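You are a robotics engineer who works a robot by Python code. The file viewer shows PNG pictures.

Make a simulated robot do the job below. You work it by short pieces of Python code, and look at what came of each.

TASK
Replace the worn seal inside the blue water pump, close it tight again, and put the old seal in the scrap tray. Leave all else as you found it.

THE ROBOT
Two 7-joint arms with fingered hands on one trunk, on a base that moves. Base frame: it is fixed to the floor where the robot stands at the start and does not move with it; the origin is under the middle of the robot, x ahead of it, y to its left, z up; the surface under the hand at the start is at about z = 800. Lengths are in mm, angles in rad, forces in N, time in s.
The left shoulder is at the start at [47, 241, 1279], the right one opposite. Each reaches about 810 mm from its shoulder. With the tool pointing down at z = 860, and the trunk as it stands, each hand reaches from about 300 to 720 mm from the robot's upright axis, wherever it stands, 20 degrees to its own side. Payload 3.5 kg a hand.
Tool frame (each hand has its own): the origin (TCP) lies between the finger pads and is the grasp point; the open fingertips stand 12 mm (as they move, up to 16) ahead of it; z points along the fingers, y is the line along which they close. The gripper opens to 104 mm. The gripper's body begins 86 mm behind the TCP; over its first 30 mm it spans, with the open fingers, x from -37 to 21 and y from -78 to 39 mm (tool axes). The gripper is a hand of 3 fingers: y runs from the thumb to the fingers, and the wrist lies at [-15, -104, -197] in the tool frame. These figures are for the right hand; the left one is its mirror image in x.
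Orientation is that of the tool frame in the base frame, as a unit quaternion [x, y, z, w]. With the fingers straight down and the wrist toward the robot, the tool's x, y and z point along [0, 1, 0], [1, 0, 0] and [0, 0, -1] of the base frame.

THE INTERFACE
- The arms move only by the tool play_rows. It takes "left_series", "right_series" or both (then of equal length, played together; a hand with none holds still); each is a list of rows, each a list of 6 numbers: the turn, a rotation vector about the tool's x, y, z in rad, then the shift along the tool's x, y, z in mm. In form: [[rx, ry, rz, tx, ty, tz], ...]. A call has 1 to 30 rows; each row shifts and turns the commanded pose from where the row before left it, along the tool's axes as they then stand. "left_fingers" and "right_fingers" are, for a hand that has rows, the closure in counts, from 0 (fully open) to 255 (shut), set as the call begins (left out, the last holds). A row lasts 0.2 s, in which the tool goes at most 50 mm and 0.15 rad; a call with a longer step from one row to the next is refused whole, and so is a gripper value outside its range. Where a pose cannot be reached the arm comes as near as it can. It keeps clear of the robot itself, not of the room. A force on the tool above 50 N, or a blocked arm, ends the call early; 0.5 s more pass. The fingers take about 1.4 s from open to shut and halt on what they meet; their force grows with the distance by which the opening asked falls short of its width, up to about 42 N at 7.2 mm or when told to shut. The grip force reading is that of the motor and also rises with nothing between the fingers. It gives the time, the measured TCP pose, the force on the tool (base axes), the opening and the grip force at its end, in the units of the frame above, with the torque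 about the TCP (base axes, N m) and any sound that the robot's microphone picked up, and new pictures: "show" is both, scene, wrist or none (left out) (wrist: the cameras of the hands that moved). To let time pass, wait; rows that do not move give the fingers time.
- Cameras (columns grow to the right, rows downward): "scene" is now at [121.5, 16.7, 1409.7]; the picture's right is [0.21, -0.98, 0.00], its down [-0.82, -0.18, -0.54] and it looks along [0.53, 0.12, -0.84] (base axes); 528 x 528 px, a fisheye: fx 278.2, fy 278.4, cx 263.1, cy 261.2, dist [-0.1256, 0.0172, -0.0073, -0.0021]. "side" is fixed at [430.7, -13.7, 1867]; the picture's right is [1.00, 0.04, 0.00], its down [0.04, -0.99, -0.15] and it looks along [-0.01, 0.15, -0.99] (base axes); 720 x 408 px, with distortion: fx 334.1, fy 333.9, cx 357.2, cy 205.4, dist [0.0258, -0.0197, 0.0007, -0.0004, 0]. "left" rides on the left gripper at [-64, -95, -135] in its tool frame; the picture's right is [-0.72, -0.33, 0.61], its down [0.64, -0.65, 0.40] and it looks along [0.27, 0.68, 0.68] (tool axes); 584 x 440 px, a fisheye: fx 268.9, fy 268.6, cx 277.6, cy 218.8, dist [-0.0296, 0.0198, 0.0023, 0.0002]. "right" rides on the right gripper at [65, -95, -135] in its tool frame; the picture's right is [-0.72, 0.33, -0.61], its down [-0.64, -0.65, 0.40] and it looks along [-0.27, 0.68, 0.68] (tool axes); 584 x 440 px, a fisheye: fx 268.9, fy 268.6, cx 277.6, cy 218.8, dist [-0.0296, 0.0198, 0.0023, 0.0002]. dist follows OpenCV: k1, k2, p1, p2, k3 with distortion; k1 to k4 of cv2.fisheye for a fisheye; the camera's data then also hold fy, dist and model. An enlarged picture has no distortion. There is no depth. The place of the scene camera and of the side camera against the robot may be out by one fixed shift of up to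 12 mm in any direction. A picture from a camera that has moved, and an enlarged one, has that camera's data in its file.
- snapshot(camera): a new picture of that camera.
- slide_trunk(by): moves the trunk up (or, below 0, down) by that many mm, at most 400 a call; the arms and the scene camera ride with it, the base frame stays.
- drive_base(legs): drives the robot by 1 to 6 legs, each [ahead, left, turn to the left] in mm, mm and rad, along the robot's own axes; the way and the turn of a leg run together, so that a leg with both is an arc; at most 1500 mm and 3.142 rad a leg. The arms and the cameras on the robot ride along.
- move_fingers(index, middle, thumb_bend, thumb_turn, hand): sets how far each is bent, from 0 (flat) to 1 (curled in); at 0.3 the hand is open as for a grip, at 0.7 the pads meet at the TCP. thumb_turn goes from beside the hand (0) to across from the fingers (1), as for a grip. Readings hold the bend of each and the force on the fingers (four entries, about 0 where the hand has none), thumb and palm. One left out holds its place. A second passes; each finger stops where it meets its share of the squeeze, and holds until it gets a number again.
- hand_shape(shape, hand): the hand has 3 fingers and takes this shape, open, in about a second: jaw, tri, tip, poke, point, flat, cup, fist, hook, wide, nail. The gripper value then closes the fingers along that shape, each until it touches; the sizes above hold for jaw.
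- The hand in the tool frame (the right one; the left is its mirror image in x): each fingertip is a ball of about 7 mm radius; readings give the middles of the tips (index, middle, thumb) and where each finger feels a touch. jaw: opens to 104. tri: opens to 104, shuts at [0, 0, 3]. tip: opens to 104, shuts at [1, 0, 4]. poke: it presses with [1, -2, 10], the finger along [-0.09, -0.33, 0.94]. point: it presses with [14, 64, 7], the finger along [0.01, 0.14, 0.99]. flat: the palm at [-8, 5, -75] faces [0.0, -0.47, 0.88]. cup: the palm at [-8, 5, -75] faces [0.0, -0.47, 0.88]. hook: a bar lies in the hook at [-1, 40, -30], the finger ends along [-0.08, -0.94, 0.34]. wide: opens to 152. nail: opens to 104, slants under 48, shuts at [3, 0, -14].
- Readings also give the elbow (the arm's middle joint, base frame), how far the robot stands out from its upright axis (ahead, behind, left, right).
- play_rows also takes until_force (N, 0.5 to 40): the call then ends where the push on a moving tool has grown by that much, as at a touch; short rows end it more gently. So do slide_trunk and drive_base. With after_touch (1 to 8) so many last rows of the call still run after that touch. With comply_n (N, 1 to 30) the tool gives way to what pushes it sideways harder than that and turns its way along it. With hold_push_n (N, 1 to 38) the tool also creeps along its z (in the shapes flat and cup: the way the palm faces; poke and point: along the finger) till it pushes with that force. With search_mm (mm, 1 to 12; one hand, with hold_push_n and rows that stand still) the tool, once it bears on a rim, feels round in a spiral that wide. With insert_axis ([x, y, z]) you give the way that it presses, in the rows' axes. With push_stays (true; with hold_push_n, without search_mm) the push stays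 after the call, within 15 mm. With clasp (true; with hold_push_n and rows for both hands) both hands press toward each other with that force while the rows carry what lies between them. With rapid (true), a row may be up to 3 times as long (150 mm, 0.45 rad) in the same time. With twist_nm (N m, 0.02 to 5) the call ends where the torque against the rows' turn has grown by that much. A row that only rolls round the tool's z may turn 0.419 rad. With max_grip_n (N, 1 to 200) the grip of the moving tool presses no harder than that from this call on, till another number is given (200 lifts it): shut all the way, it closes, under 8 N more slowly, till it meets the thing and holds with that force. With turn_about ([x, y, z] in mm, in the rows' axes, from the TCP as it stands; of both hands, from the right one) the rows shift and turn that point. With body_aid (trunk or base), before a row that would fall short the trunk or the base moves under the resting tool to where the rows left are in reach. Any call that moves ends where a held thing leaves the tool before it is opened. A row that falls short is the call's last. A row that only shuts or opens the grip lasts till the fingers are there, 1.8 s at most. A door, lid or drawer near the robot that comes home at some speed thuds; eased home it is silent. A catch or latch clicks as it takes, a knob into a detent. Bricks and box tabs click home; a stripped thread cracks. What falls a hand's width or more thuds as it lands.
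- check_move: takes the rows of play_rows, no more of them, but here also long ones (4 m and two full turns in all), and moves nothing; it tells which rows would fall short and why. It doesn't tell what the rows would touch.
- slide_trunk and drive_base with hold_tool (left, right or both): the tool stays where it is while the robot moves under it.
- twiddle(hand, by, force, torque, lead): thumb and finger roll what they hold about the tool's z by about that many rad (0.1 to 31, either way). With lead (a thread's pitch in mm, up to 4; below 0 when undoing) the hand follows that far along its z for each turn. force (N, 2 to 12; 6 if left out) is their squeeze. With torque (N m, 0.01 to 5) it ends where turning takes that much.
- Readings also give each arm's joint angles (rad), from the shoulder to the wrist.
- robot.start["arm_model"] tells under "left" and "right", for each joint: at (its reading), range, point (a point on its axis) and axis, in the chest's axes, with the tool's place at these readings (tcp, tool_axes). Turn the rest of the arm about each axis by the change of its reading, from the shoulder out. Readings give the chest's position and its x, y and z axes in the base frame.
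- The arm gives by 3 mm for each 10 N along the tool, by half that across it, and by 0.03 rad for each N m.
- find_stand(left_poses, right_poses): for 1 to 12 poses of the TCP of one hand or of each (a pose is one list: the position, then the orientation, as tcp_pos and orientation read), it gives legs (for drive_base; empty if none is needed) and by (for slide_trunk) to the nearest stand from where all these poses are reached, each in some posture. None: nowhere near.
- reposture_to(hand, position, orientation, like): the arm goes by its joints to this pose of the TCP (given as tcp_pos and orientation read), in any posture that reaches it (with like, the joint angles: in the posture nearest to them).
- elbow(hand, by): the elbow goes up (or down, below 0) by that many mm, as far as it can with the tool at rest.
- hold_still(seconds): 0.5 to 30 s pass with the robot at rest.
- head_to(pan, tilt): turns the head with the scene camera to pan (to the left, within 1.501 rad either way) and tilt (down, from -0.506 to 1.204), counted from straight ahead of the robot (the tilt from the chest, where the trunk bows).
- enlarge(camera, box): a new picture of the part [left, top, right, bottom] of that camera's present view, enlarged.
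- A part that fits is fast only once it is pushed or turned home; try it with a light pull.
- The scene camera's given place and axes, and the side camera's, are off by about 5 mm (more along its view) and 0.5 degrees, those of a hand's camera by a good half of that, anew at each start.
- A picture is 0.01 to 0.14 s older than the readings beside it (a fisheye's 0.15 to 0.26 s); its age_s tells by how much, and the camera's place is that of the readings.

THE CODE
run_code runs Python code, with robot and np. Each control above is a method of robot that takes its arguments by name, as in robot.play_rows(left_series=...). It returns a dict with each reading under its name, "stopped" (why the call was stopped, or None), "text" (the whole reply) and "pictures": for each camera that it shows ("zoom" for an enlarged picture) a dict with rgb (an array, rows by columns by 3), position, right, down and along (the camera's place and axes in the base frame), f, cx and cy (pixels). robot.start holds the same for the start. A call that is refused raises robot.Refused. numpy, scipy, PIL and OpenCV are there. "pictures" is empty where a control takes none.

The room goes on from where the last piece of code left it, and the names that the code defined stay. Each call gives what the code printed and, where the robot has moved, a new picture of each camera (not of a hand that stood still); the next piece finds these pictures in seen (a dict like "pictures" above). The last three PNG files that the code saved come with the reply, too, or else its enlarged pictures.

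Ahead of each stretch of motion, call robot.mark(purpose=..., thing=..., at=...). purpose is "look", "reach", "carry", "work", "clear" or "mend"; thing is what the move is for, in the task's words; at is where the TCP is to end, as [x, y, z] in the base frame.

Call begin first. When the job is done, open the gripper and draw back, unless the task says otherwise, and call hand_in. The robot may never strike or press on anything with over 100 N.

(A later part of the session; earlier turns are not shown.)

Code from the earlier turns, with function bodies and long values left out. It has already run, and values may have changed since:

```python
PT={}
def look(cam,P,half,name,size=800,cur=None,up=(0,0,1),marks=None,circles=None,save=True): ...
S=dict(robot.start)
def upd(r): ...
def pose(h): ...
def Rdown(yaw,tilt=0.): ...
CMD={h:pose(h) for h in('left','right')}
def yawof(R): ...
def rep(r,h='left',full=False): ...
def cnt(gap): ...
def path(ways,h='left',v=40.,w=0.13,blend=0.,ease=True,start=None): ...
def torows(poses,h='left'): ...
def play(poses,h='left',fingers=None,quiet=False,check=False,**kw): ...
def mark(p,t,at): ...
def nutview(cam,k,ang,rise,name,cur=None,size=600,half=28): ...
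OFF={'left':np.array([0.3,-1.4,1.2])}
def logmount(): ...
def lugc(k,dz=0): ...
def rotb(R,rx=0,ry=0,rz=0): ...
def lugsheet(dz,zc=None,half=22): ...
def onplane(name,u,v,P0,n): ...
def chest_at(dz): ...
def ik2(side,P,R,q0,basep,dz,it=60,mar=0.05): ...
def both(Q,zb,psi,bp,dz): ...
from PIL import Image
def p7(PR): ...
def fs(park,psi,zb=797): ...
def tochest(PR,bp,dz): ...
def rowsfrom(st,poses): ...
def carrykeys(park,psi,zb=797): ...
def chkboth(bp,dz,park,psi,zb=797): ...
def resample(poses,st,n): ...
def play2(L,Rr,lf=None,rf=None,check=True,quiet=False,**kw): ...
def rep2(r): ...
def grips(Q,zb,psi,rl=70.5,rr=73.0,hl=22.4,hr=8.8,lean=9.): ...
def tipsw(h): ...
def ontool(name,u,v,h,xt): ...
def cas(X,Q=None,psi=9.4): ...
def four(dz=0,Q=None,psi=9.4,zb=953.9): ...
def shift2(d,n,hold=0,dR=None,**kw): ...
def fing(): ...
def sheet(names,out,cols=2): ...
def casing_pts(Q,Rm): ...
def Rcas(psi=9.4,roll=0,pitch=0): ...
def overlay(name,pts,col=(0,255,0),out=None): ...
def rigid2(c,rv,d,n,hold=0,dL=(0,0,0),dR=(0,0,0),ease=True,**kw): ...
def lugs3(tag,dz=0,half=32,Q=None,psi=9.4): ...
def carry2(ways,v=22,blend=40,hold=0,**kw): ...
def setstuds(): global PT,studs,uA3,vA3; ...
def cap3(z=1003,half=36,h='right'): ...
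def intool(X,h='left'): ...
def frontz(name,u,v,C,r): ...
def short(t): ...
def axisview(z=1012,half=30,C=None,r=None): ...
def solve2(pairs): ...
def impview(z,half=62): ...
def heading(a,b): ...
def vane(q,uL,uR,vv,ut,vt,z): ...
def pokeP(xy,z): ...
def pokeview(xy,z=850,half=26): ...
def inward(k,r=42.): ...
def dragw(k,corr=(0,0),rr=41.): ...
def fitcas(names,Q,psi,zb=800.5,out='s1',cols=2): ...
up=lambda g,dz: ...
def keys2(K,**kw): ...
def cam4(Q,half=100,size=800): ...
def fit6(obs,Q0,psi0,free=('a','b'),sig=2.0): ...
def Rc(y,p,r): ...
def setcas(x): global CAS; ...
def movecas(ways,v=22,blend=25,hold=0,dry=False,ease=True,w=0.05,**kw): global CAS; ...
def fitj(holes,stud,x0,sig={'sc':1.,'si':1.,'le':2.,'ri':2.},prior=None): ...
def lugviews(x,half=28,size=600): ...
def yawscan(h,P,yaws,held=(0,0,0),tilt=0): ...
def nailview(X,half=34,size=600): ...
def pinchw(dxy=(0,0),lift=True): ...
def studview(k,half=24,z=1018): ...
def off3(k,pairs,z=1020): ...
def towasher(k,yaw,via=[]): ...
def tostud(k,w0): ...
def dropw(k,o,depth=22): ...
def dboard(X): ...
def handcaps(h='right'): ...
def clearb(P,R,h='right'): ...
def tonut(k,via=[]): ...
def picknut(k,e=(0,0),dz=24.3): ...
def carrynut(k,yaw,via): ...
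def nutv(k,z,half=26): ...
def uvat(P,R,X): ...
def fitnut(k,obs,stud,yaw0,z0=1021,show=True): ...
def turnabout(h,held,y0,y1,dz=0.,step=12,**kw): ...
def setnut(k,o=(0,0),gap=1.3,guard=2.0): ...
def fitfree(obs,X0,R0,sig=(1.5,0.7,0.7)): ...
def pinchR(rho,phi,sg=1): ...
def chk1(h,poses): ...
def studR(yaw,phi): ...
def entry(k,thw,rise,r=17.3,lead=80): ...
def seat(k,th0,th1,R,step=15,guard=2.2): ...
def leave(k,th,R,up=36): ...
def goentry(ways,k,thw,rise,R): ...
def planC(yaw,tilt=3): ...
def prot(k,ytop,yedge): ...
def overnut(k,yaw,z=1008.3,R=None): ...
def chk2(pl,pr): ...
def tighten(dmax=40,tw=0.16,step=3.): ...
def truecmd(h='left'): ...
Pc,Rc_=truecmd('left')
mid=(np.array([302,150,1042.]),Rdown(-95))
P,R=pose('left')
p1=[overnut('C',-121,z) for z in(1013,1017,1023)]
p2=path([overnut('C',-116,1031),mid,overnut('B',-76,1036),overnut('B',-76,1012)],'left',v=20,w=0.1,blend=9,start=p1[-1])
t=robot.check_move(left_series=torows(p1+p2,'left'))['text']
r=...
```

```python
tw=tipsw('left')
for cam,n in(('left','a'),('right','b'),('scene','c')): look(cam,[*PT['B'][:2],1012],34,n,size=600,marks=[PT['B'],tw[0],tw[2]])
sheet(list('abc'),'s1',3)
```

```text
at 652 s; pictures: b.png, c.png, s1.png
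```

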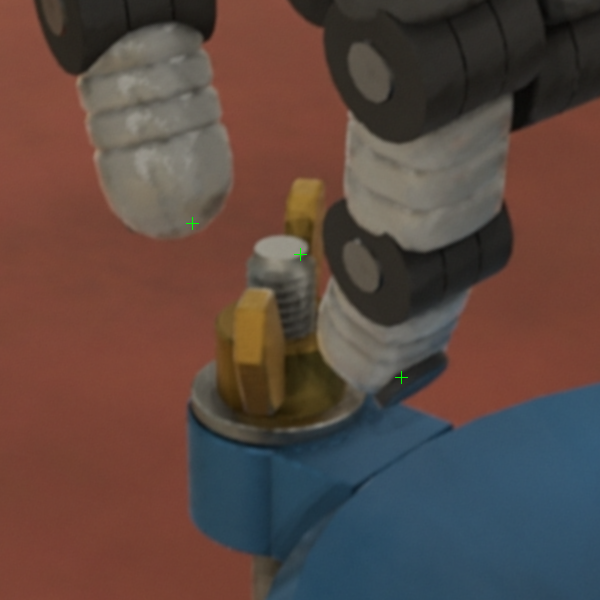

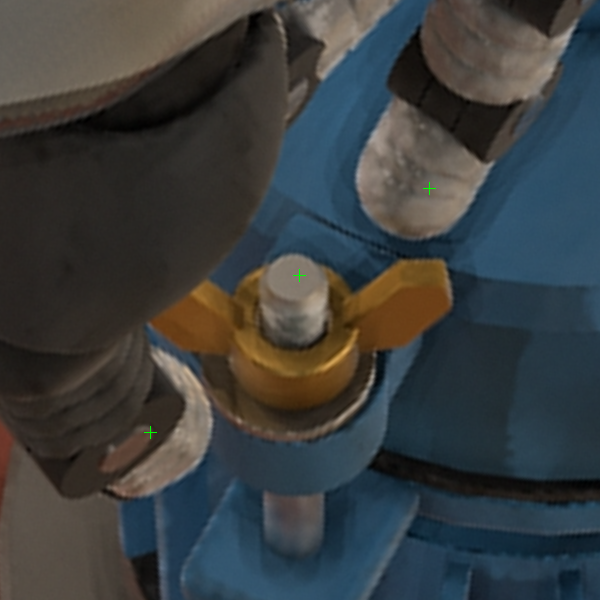

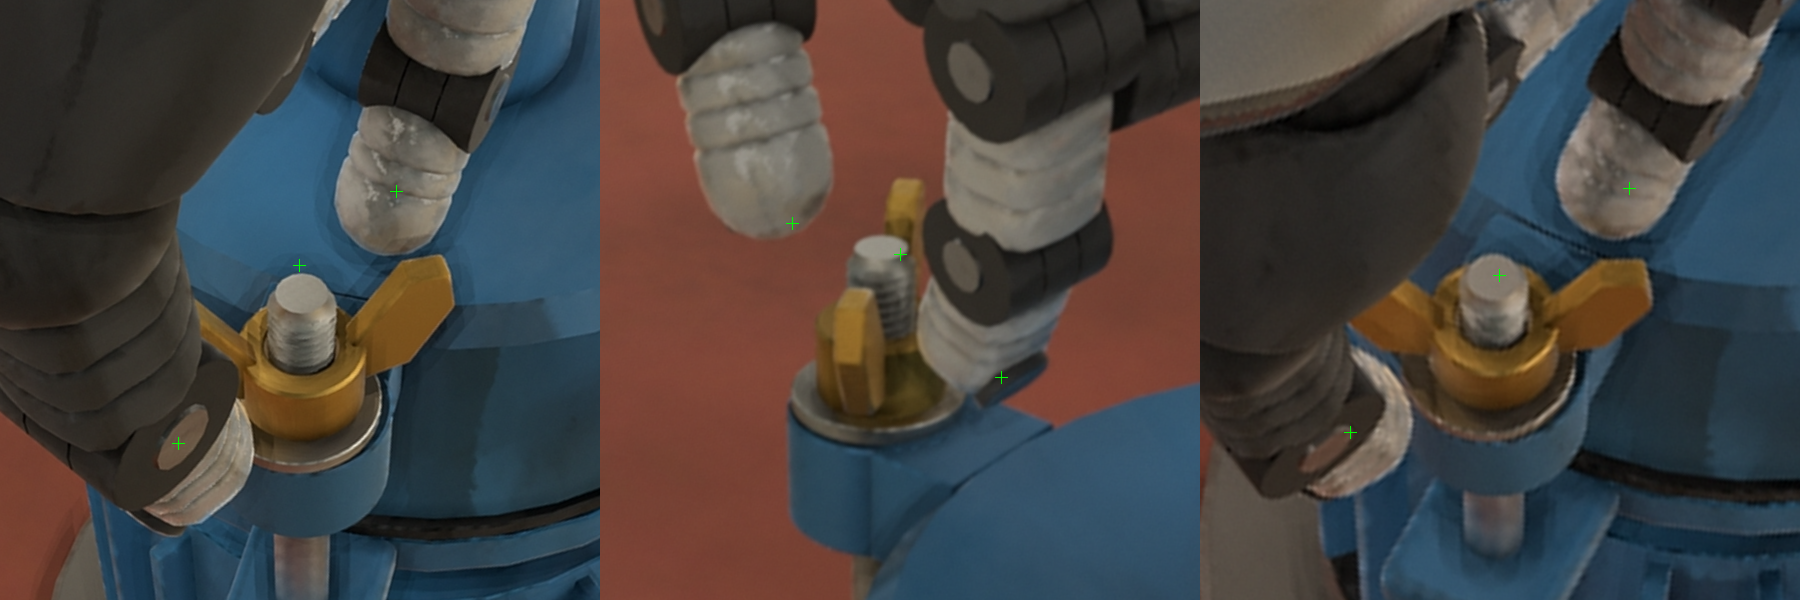

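```python
P0,R0=CMD['left']
mark('work','wing nut',P0-[0,0,5.5])
r=play([(P0-[0,0,4],R0),(P0-[0,0,5.5],R0),(P0-[0,0,5.5],R0)],'left',quiet=True)
r=play([CMD['left']]*3,'left',fingers=cnt(10),max_grip_n=20)
print(S['left_fingertips'])
def tighten(dmax=40,tw=0.16,step=3.):
    P0,R0=CMD['left']; y0=yawof(pose('left')[1]); held=np.array([-0.5,0,3.5]); X=P0+R0@held
    n=int(round(dmax/step)); ps=[]
    for i in range(1,n+1):
        R=Rc(-dmax*i/n,0,0)@R0; ps.append((X-R@held,R))
    r=play(ps,'left',twist_nm=tw)
    d=(yawof(pose('left')[1])-y0+180)%360-180
    if r.get('stopped') or abs(d+dmax)>4: CMD['left']=truecmd('left')
    print('turned',d,S['left_fingertips'],r.get('heard'))
    return r
if S['left_finger_gap']>8 and np.linalg.norm(S['left_ft_force'])<8:
    r=tighten(48,tw=0.17)
nutview('right','B',-160,0,'a'); nutview('left','B',-160,0,'b'); nutview('scene','B',-160,0,'c'); sheet(list('abc'),'s1',3)
```

```text
t=655.0 stop=None P=[ 299.6  224.7 1011.2] yaw=-76.0 z=[   0.    0. -100.] F=[-2.6, -2.3, 0.7] T=[-0.03, -0.02, 0.01] gap=11.5 grip=17.4 ff=[17.9, 0.1, 0.0, 0.0, 16.2, 0.1]
    left joints allow a turn about the tool's z of: [2.269, -0.175]
    left_mean force [-0.72, -1.03, 0.03]
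    left_touch [[0.0, 8.4, 3.8], None, [-0.7, -6.5, 2.4]]
[[-0.4, 11.5, 3.9], [8.0, -2.8, -51.8], [-2.6, -10.8, 2.4]]
t=660.3 stop=None P=[ 302.4  222.8 1015. ] yaw=-123.8 z=[   0.34   -0.94 -100.  ] F=[0.0, -2.6, 5.2] T=[0.22, 0.07, 0.0] gap=7.8 grip=1.3 ff=[0.4, 0.1, 0.1, 0.1, 0.2, 0.0]
    left joints allow a turn about the tool's z of: [1.396, -1.047]
    left_touch [[-5.1, 7.1, 3.6], None, None]
turned -47.836318774622384 [[-1.2, 8.9, 3.7], [9.4, -3.2, -49.4], [-1.8, -12.8, 2.4]] None
at 662 s; pictures: scene, left, side, b.png, c.png, s1.png
```

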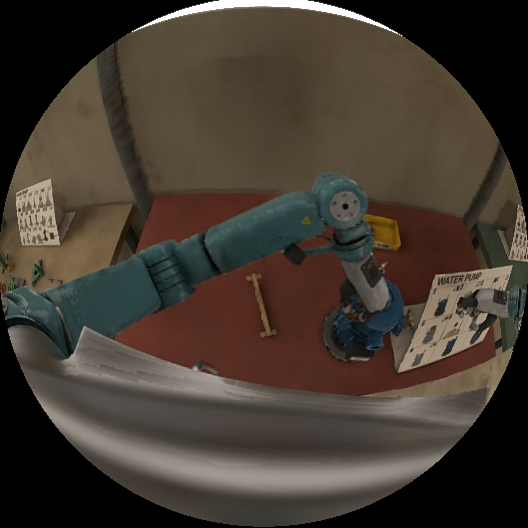

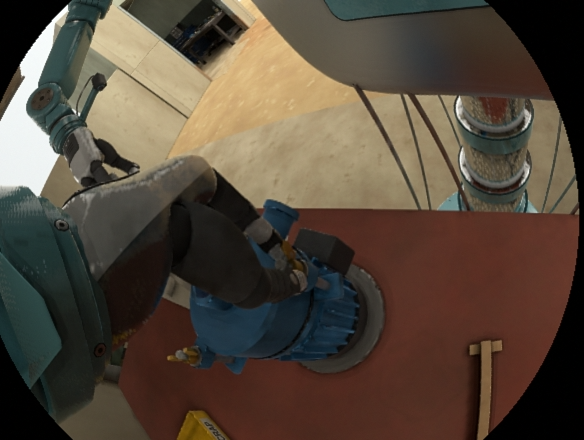

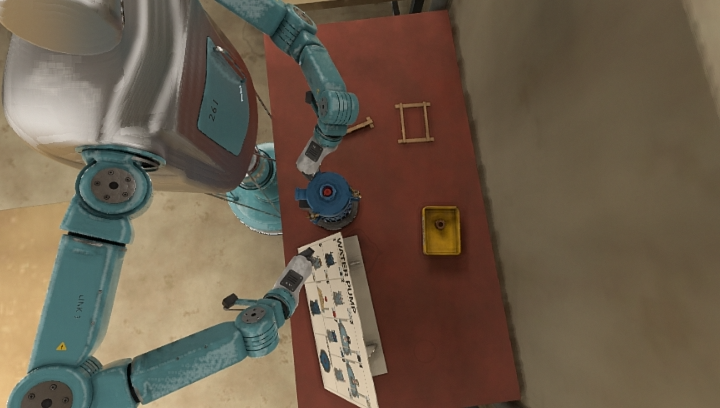

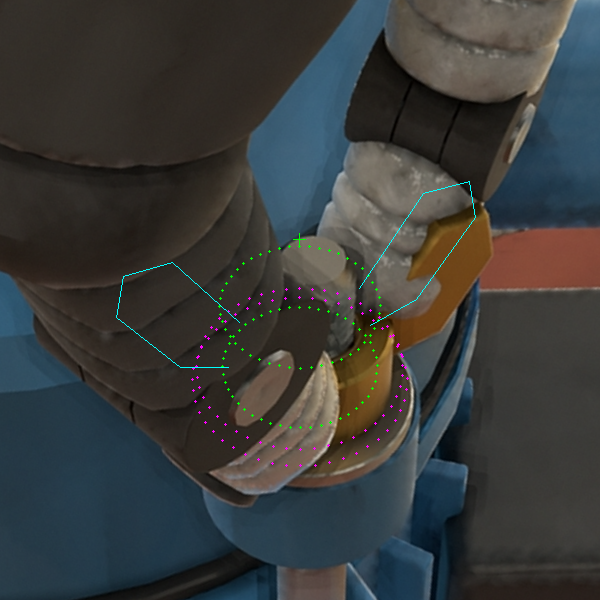

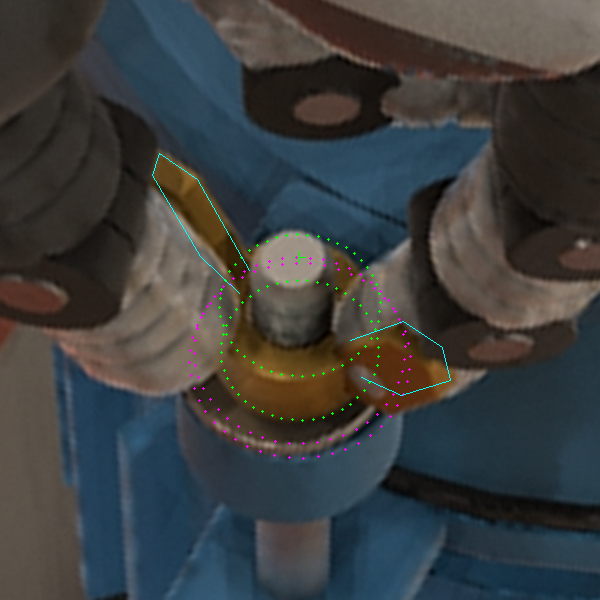

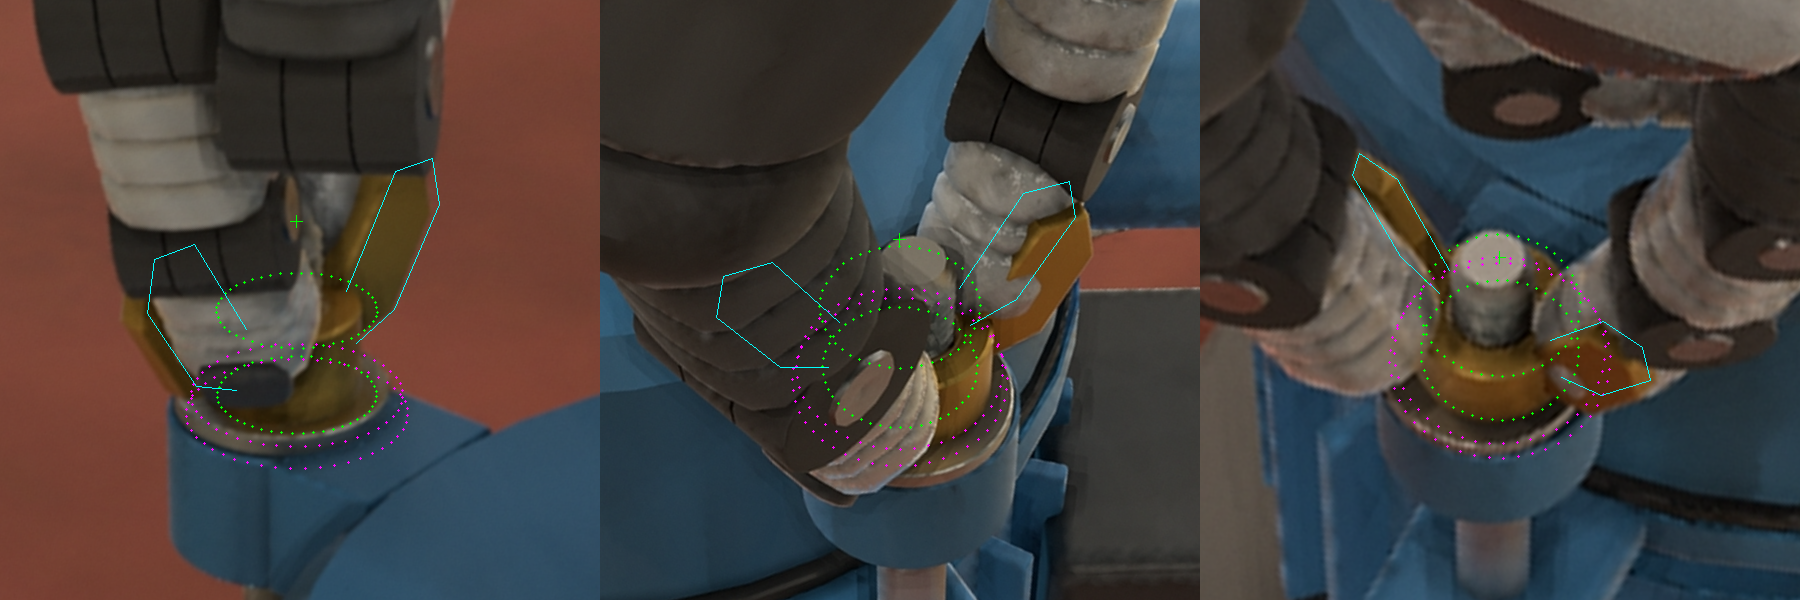

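```python
r=upd(robot.snapshot(camera='right')); print(r['text'][:900])
for k in('a','b'): pass
nutview('right','B',-163,0,'a'); nutview('left','B',-163,0,'b'); nutview('scene','B',-163,0,'c'); sheet(list('abc'),'s1',3)
```

```text
taken
at 662 s; pictures: b.png, c.png, s1.png
```

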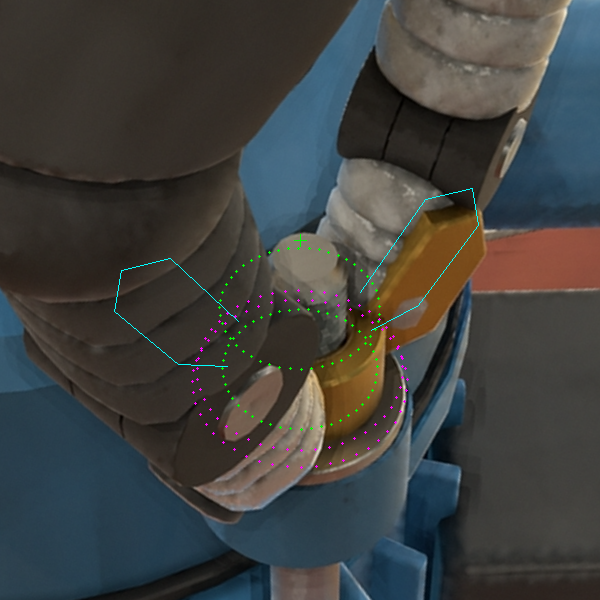

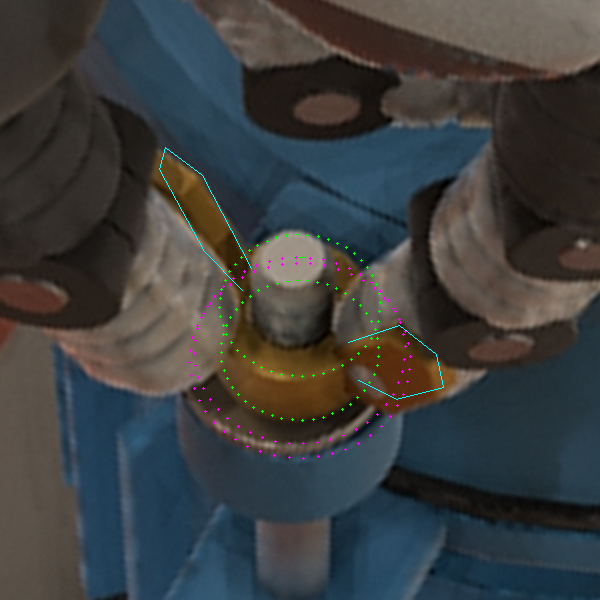

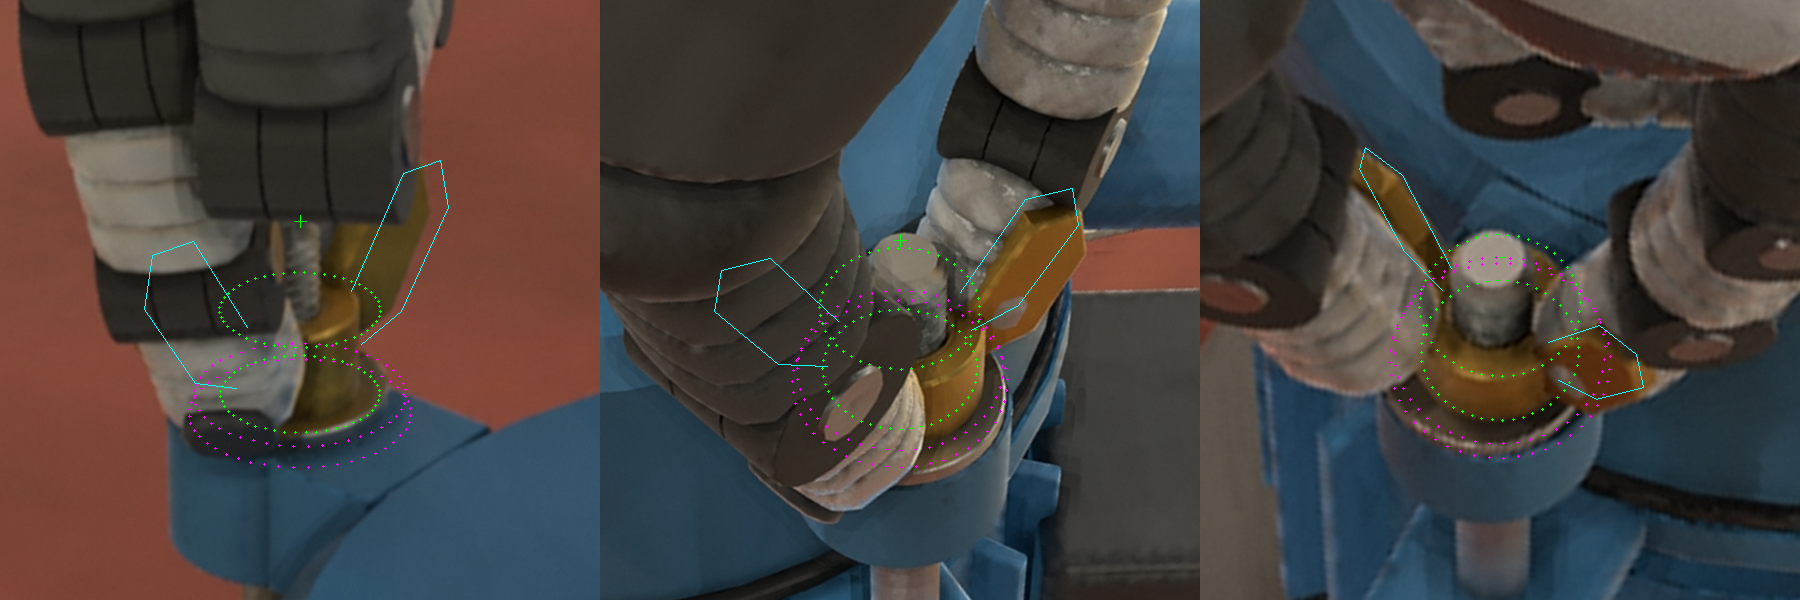

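```python
r=upd(robot.hold_still(seconds=0.5)); rep(r,'left'); print(S['left_fingertips'],tipsw('left'),CMD['left'][0])
nutview('right','B',-160,0,'a'); nutview('left','B',-160,0,'b'); nutview('scene','B',-160,0,'c'); sheet(list('abc'),'s1',3)
```

```text
t=662.1 stop=None P=[ 301.4  223.  1011.8] yaw=-124.0 z=[  -0.06   -0.19 -100.  ] F=[0.1, -2.0, 1.1] T=[0.06, 0.0, -0.01] gap=11.4 grip=2.6 ff=[0.6, 0.0, 0.0, 0.1, 0.1, 0.1]
    left_mean force [0.75, -0.59, 6.6]
    left_touch [[-2.8, 9.2, 3.3], None, None]
[[-0.7, 10.8, 3.2], [7.9, -3.0, -48.6], [1.3, -13.3, 3.1]] [array([ 294.78,  214.43, 1008.62]), array([ 309.66,  221.17, 1060.4 ]), array([ 309.91,  233.3 , 1008.68])] [ 301.84  222.61 1010.1 ]
at 662 s; pictures: scene, left, side, b.png, c.png, s1.png
```

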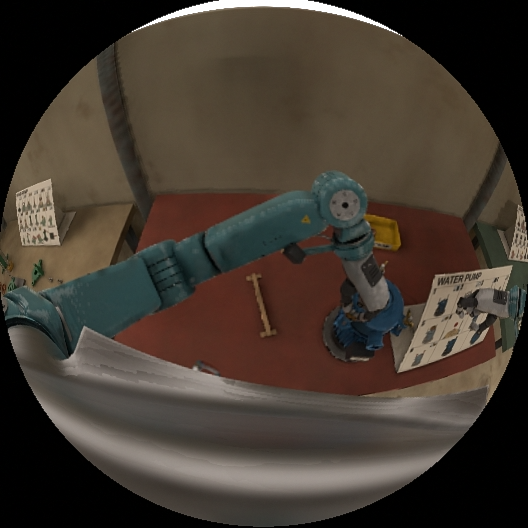

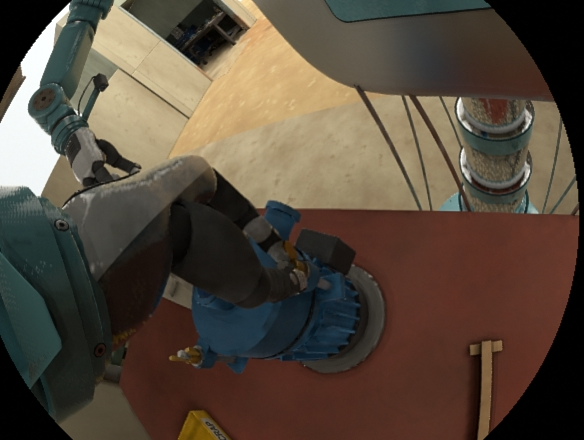

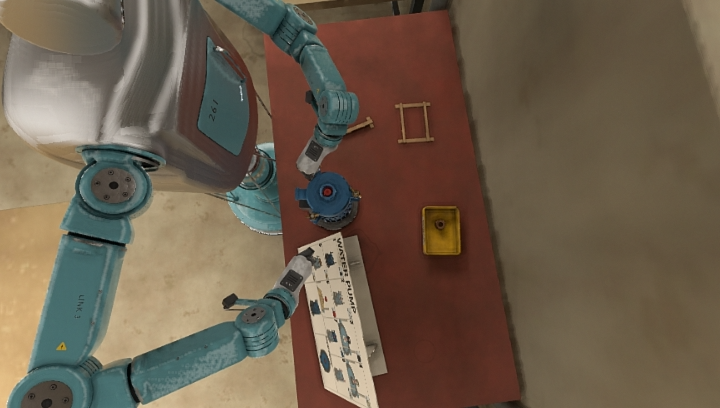

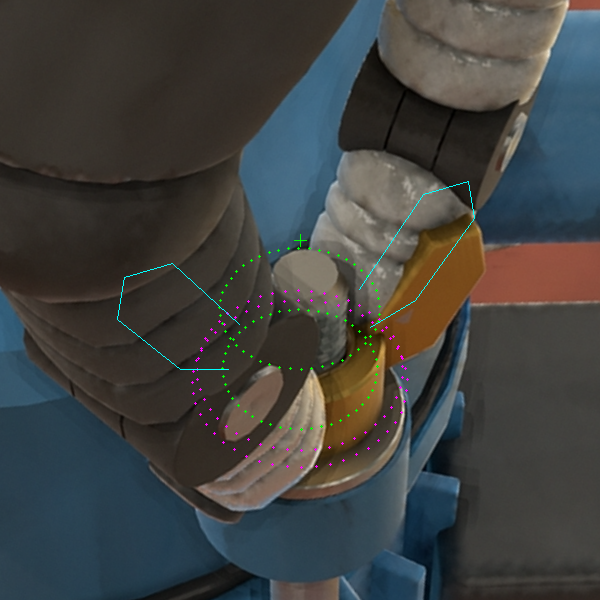

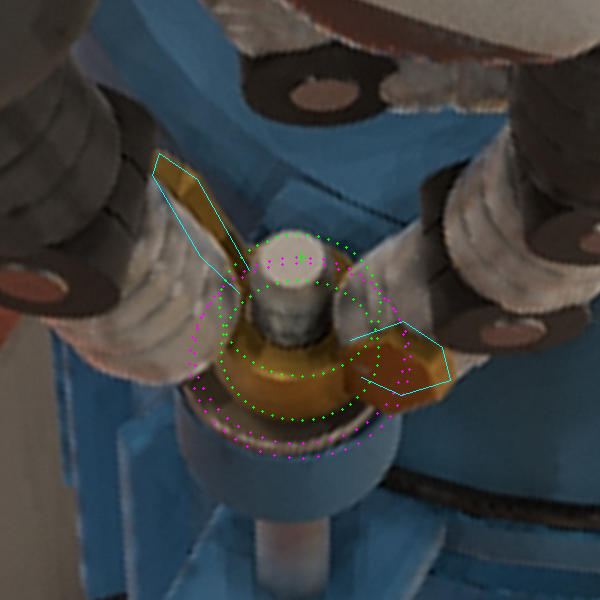

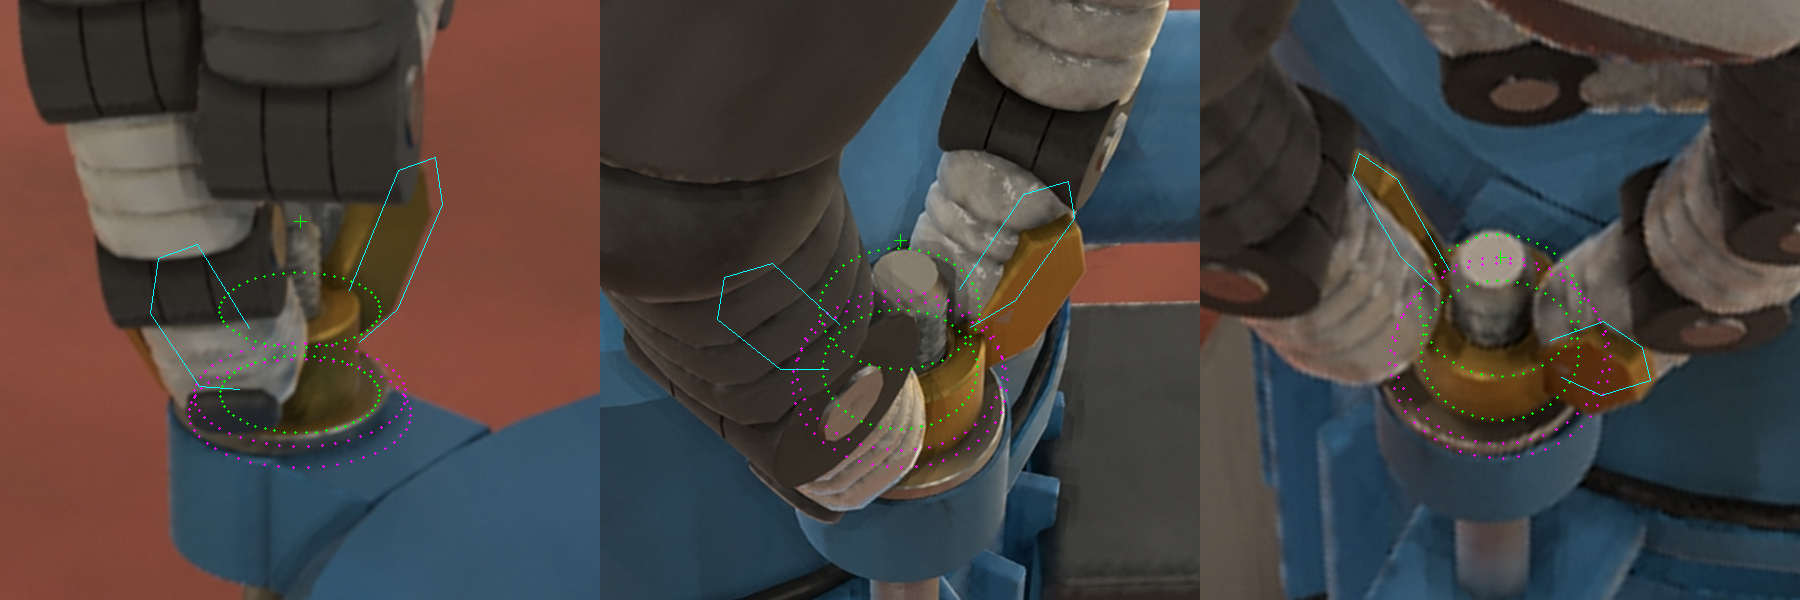

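```python
r=play([CMD['left']]*2,'left',fingers=cnt(16),max_grip_n=200)
print(S['left_fingertips'])
r=tighten(18,tw=0.17)
nutview('right','B',-172,0,'a'); nutview('left','B',-172,0,'b'); nutview('scene','B',-172,0,'c'); sheet(list('abc'),'s1',3)
```

```text
t=663.2 stop=None P=[ 301.3  222.9 1009.8] yaw=-124.0 z=[  -0.25   -0.13 -100.  ] F=[1.1, -1.1, -0.8] T=[-0.02, -0.08, 0.04] gap=15.6 grip=0.1 ff=[0.0, 0.0, 0.0, 0.0, 0.1, 0.1]
    left joints allow a turn about the tool's z of: [1.396, -1.047]
    left_mean force [0.74, -0.67, 2.63]
[[-0.1, 15.0, 4.3], [8.2, -2.7, -47.2], [-0.6, -17.0, 3.0]]
t=664.9 stop=None P=[ 301.6  222.4 1010.1] yaw=-141.7 z=[  -0.09   -0.18 -100.  ] F=[1.8, -1.6, -1.1] T=[0.09, 0.14, 0.02] gap=15.8 grip=0.2 ff=[0.0, 0.1, 0.0, 0.0, 0.2, 0.0]
    left joints allow a turn about the tool's z of: [1.047, -1.222]
turned -17.7258954453782 [[-0.2, 16.7, 3.7], [8.2, -2.7, -47.2], [-0.9, -15.9, 3.3]] None
at 666 s; pictures: scene, left, side, b.png, c.png, s1.png
```

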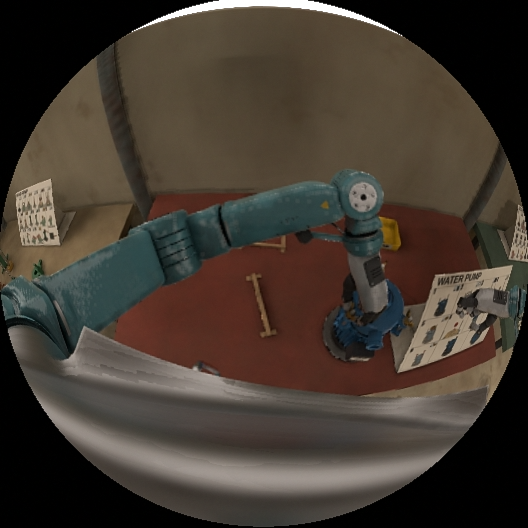

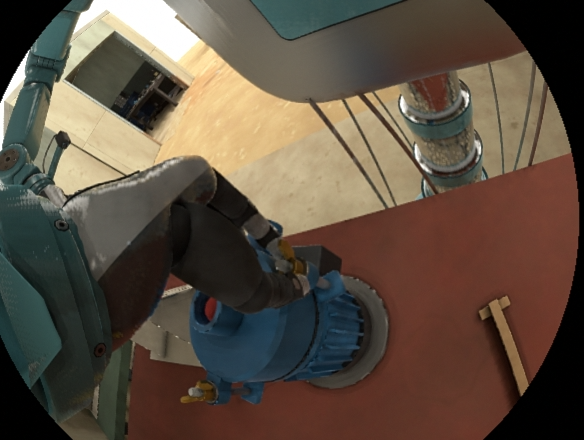

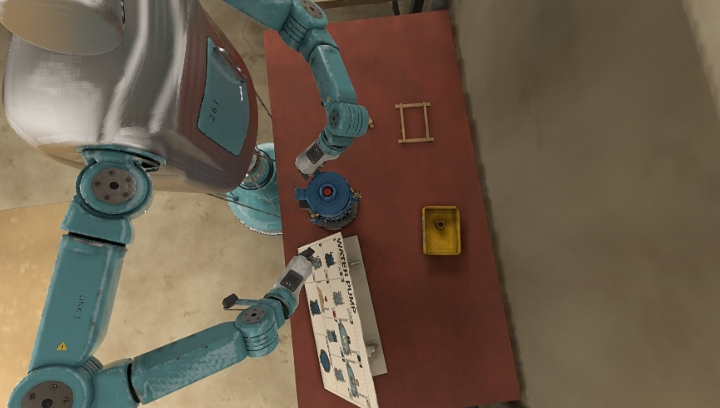

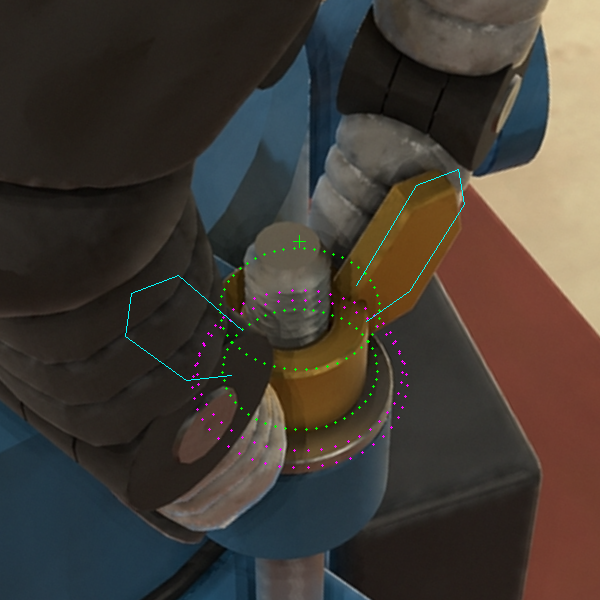

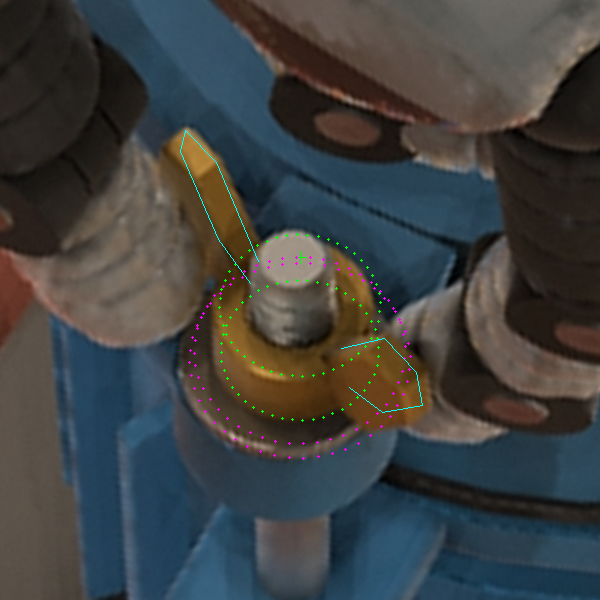

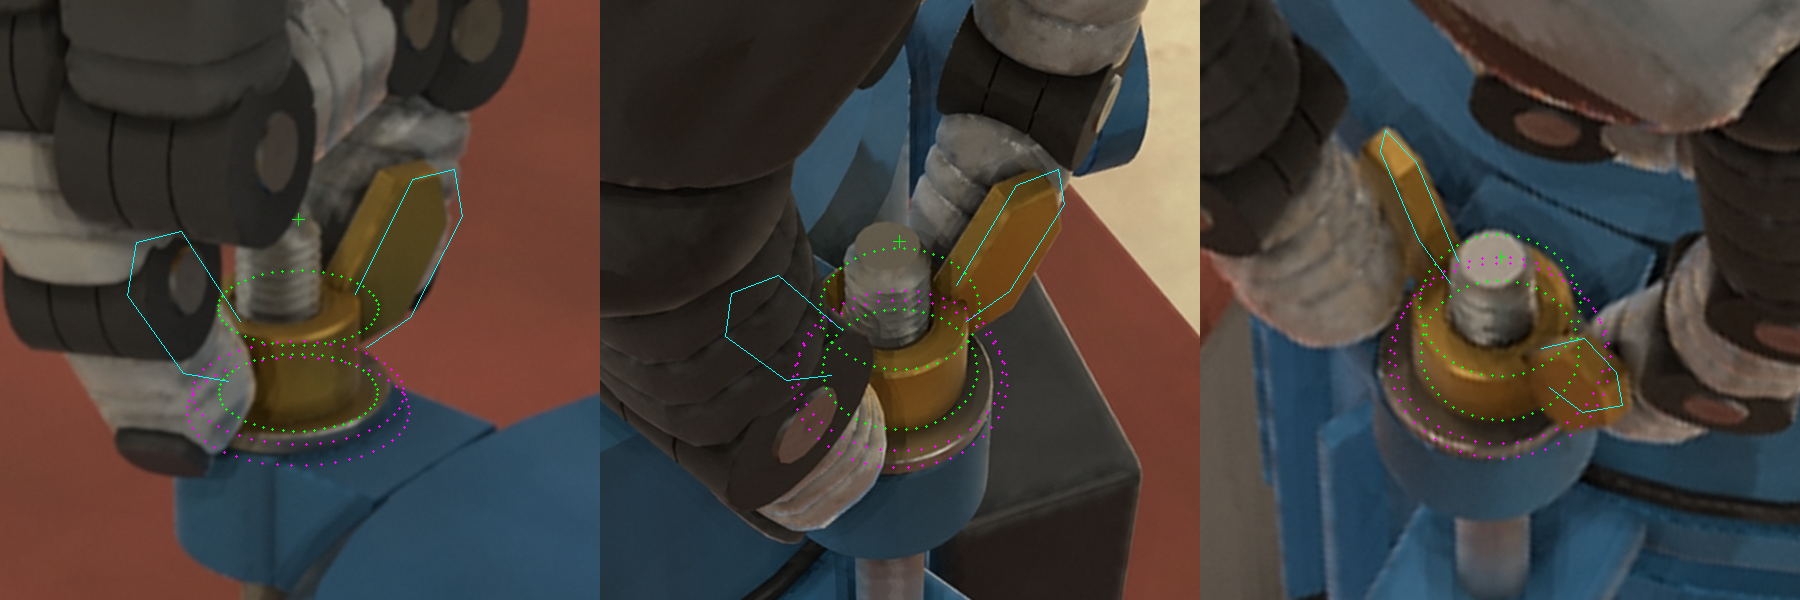

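```python
print(S['left_joint angles'],S['left_elbow'])
P0,R0=CMD['left']; held=np.array([-0.5,0,3.5]); X=P0+R0@held
def turnto(ds,**kw):
    P0,R0=CMD['left']; X=P0+R0@held
    ps=[(X-Rc(-d,0,0)@R0@held,Rc(-d,0,0)@R0) for d in ds]
    r=play(ps,'left',**kw)
    if r.get('stopped'): CMD['left']=truecmd('left')
    print('   ',S['left_fingertips'],S['left_joint angles']); return r
r=turnto([2,4,6,8,8,8],twist_nm=0.2)
nutview('right','B',-178,0,'a'); nutview('left','B',-178,0,'b'); nutview('scene','B',-178,0,'c'); sheet(list('abc'),'s1',3)
```

```text
[0.972, -0.049, -1.155, 1.395, -1.698, 1.583, 1.957] [272.5, 527.3, 1161.1]
t=669.5 stop=None P=[ 302.3  223.5 1012.1] yaw=-150.0 z=[   0.   -0. -100.] F=[1.1, -3.0, 0.6] T=[-0.14, -0.05, 0.1] gap=15.8 grip=0.1 ff=[0.1, 0.0, 0.1, 0.0, 0.0, 0.0]
    left joints allow a turn about the tool's z of: [0.873, -1.396]
    left_mean force [1.05, -1.81, 0.43]
    [[-0.2, 16.7, 3.7], [8.2, -2.7, -47.2], [-0.9, -15.9, 3.3]] [1.079, -0.066, -1.279, 1.312, -1.552, 1.557, 1.82]
at 671 s; pictures: scene, left, side, b.png, c.png, s1.png
```

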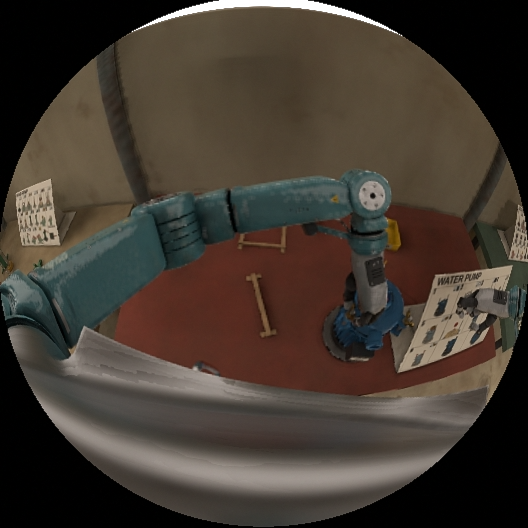

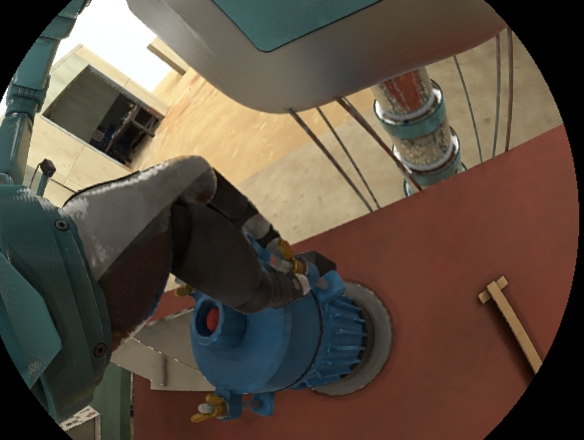

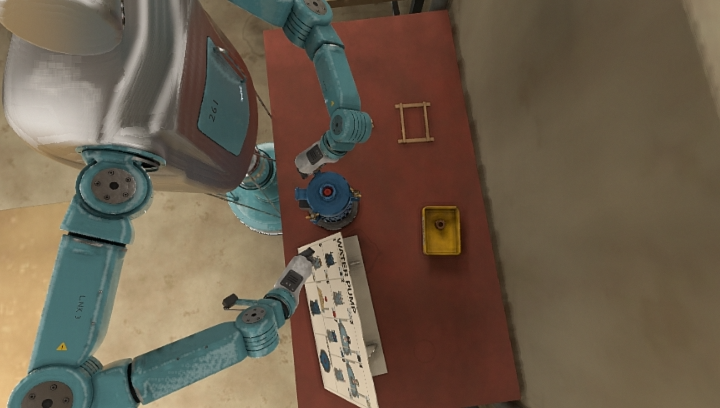

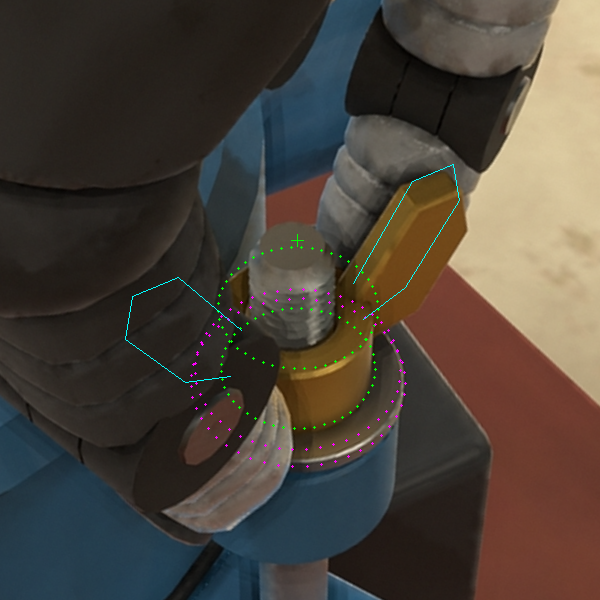

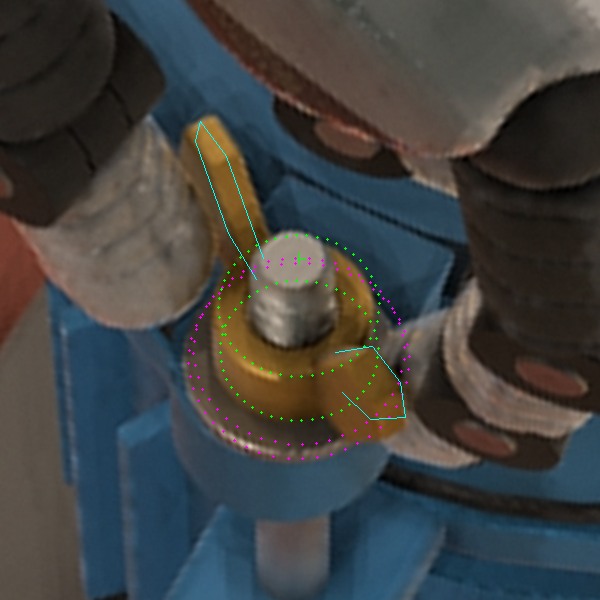

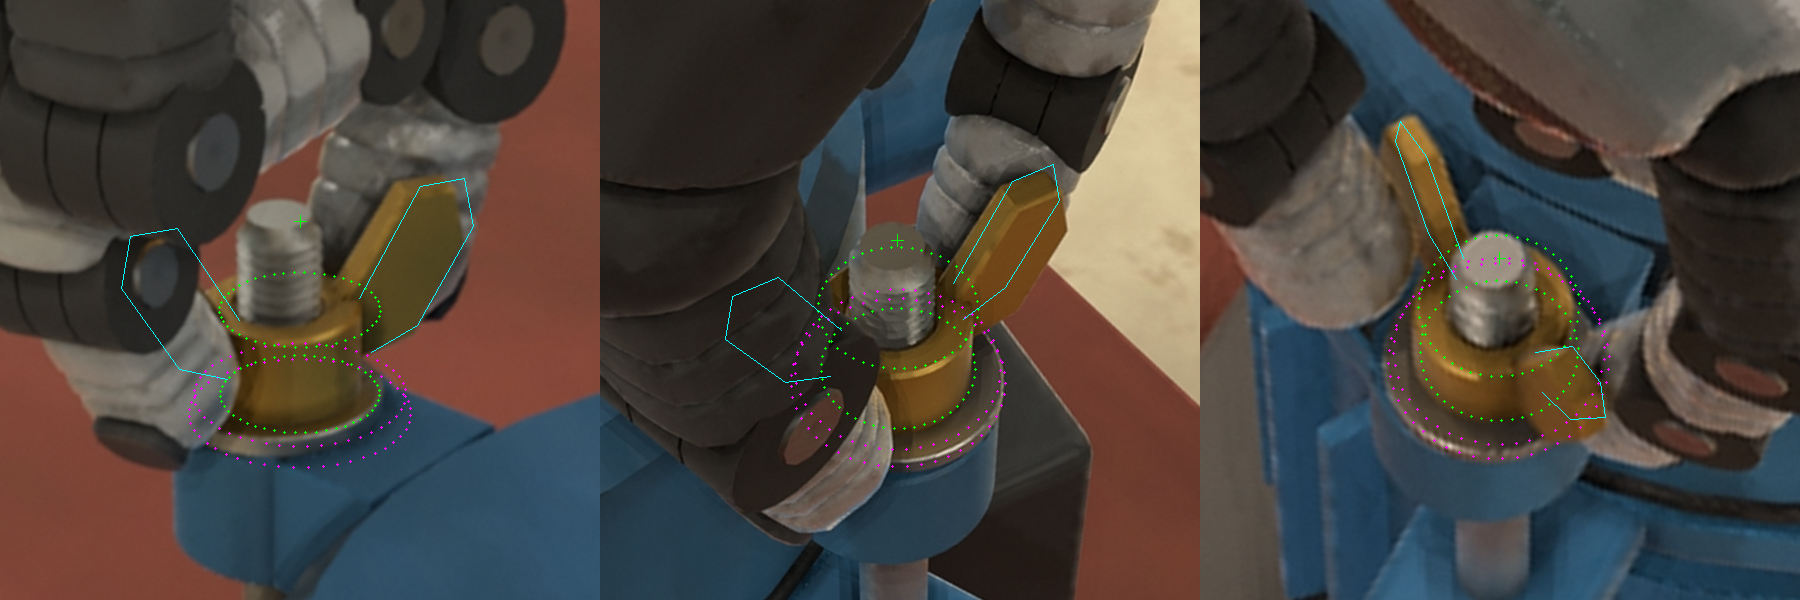

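```python
ims=[]
for i in range(4):
    q=look('right',[*PT['B'][:2],1010],22,'abcd'[i],size=600); ims.append(q['rgb'].astype(float))
sheet(list('abcd'),'s1',2)
d=np.clip(np.std(ims,axis=0).sum(2)*4,0,255).astype(np.uint8); Image.fromarray(d).save('diff.png')
```

```text
at 676 s; pictures: d.png, s1.png, diff.png
```

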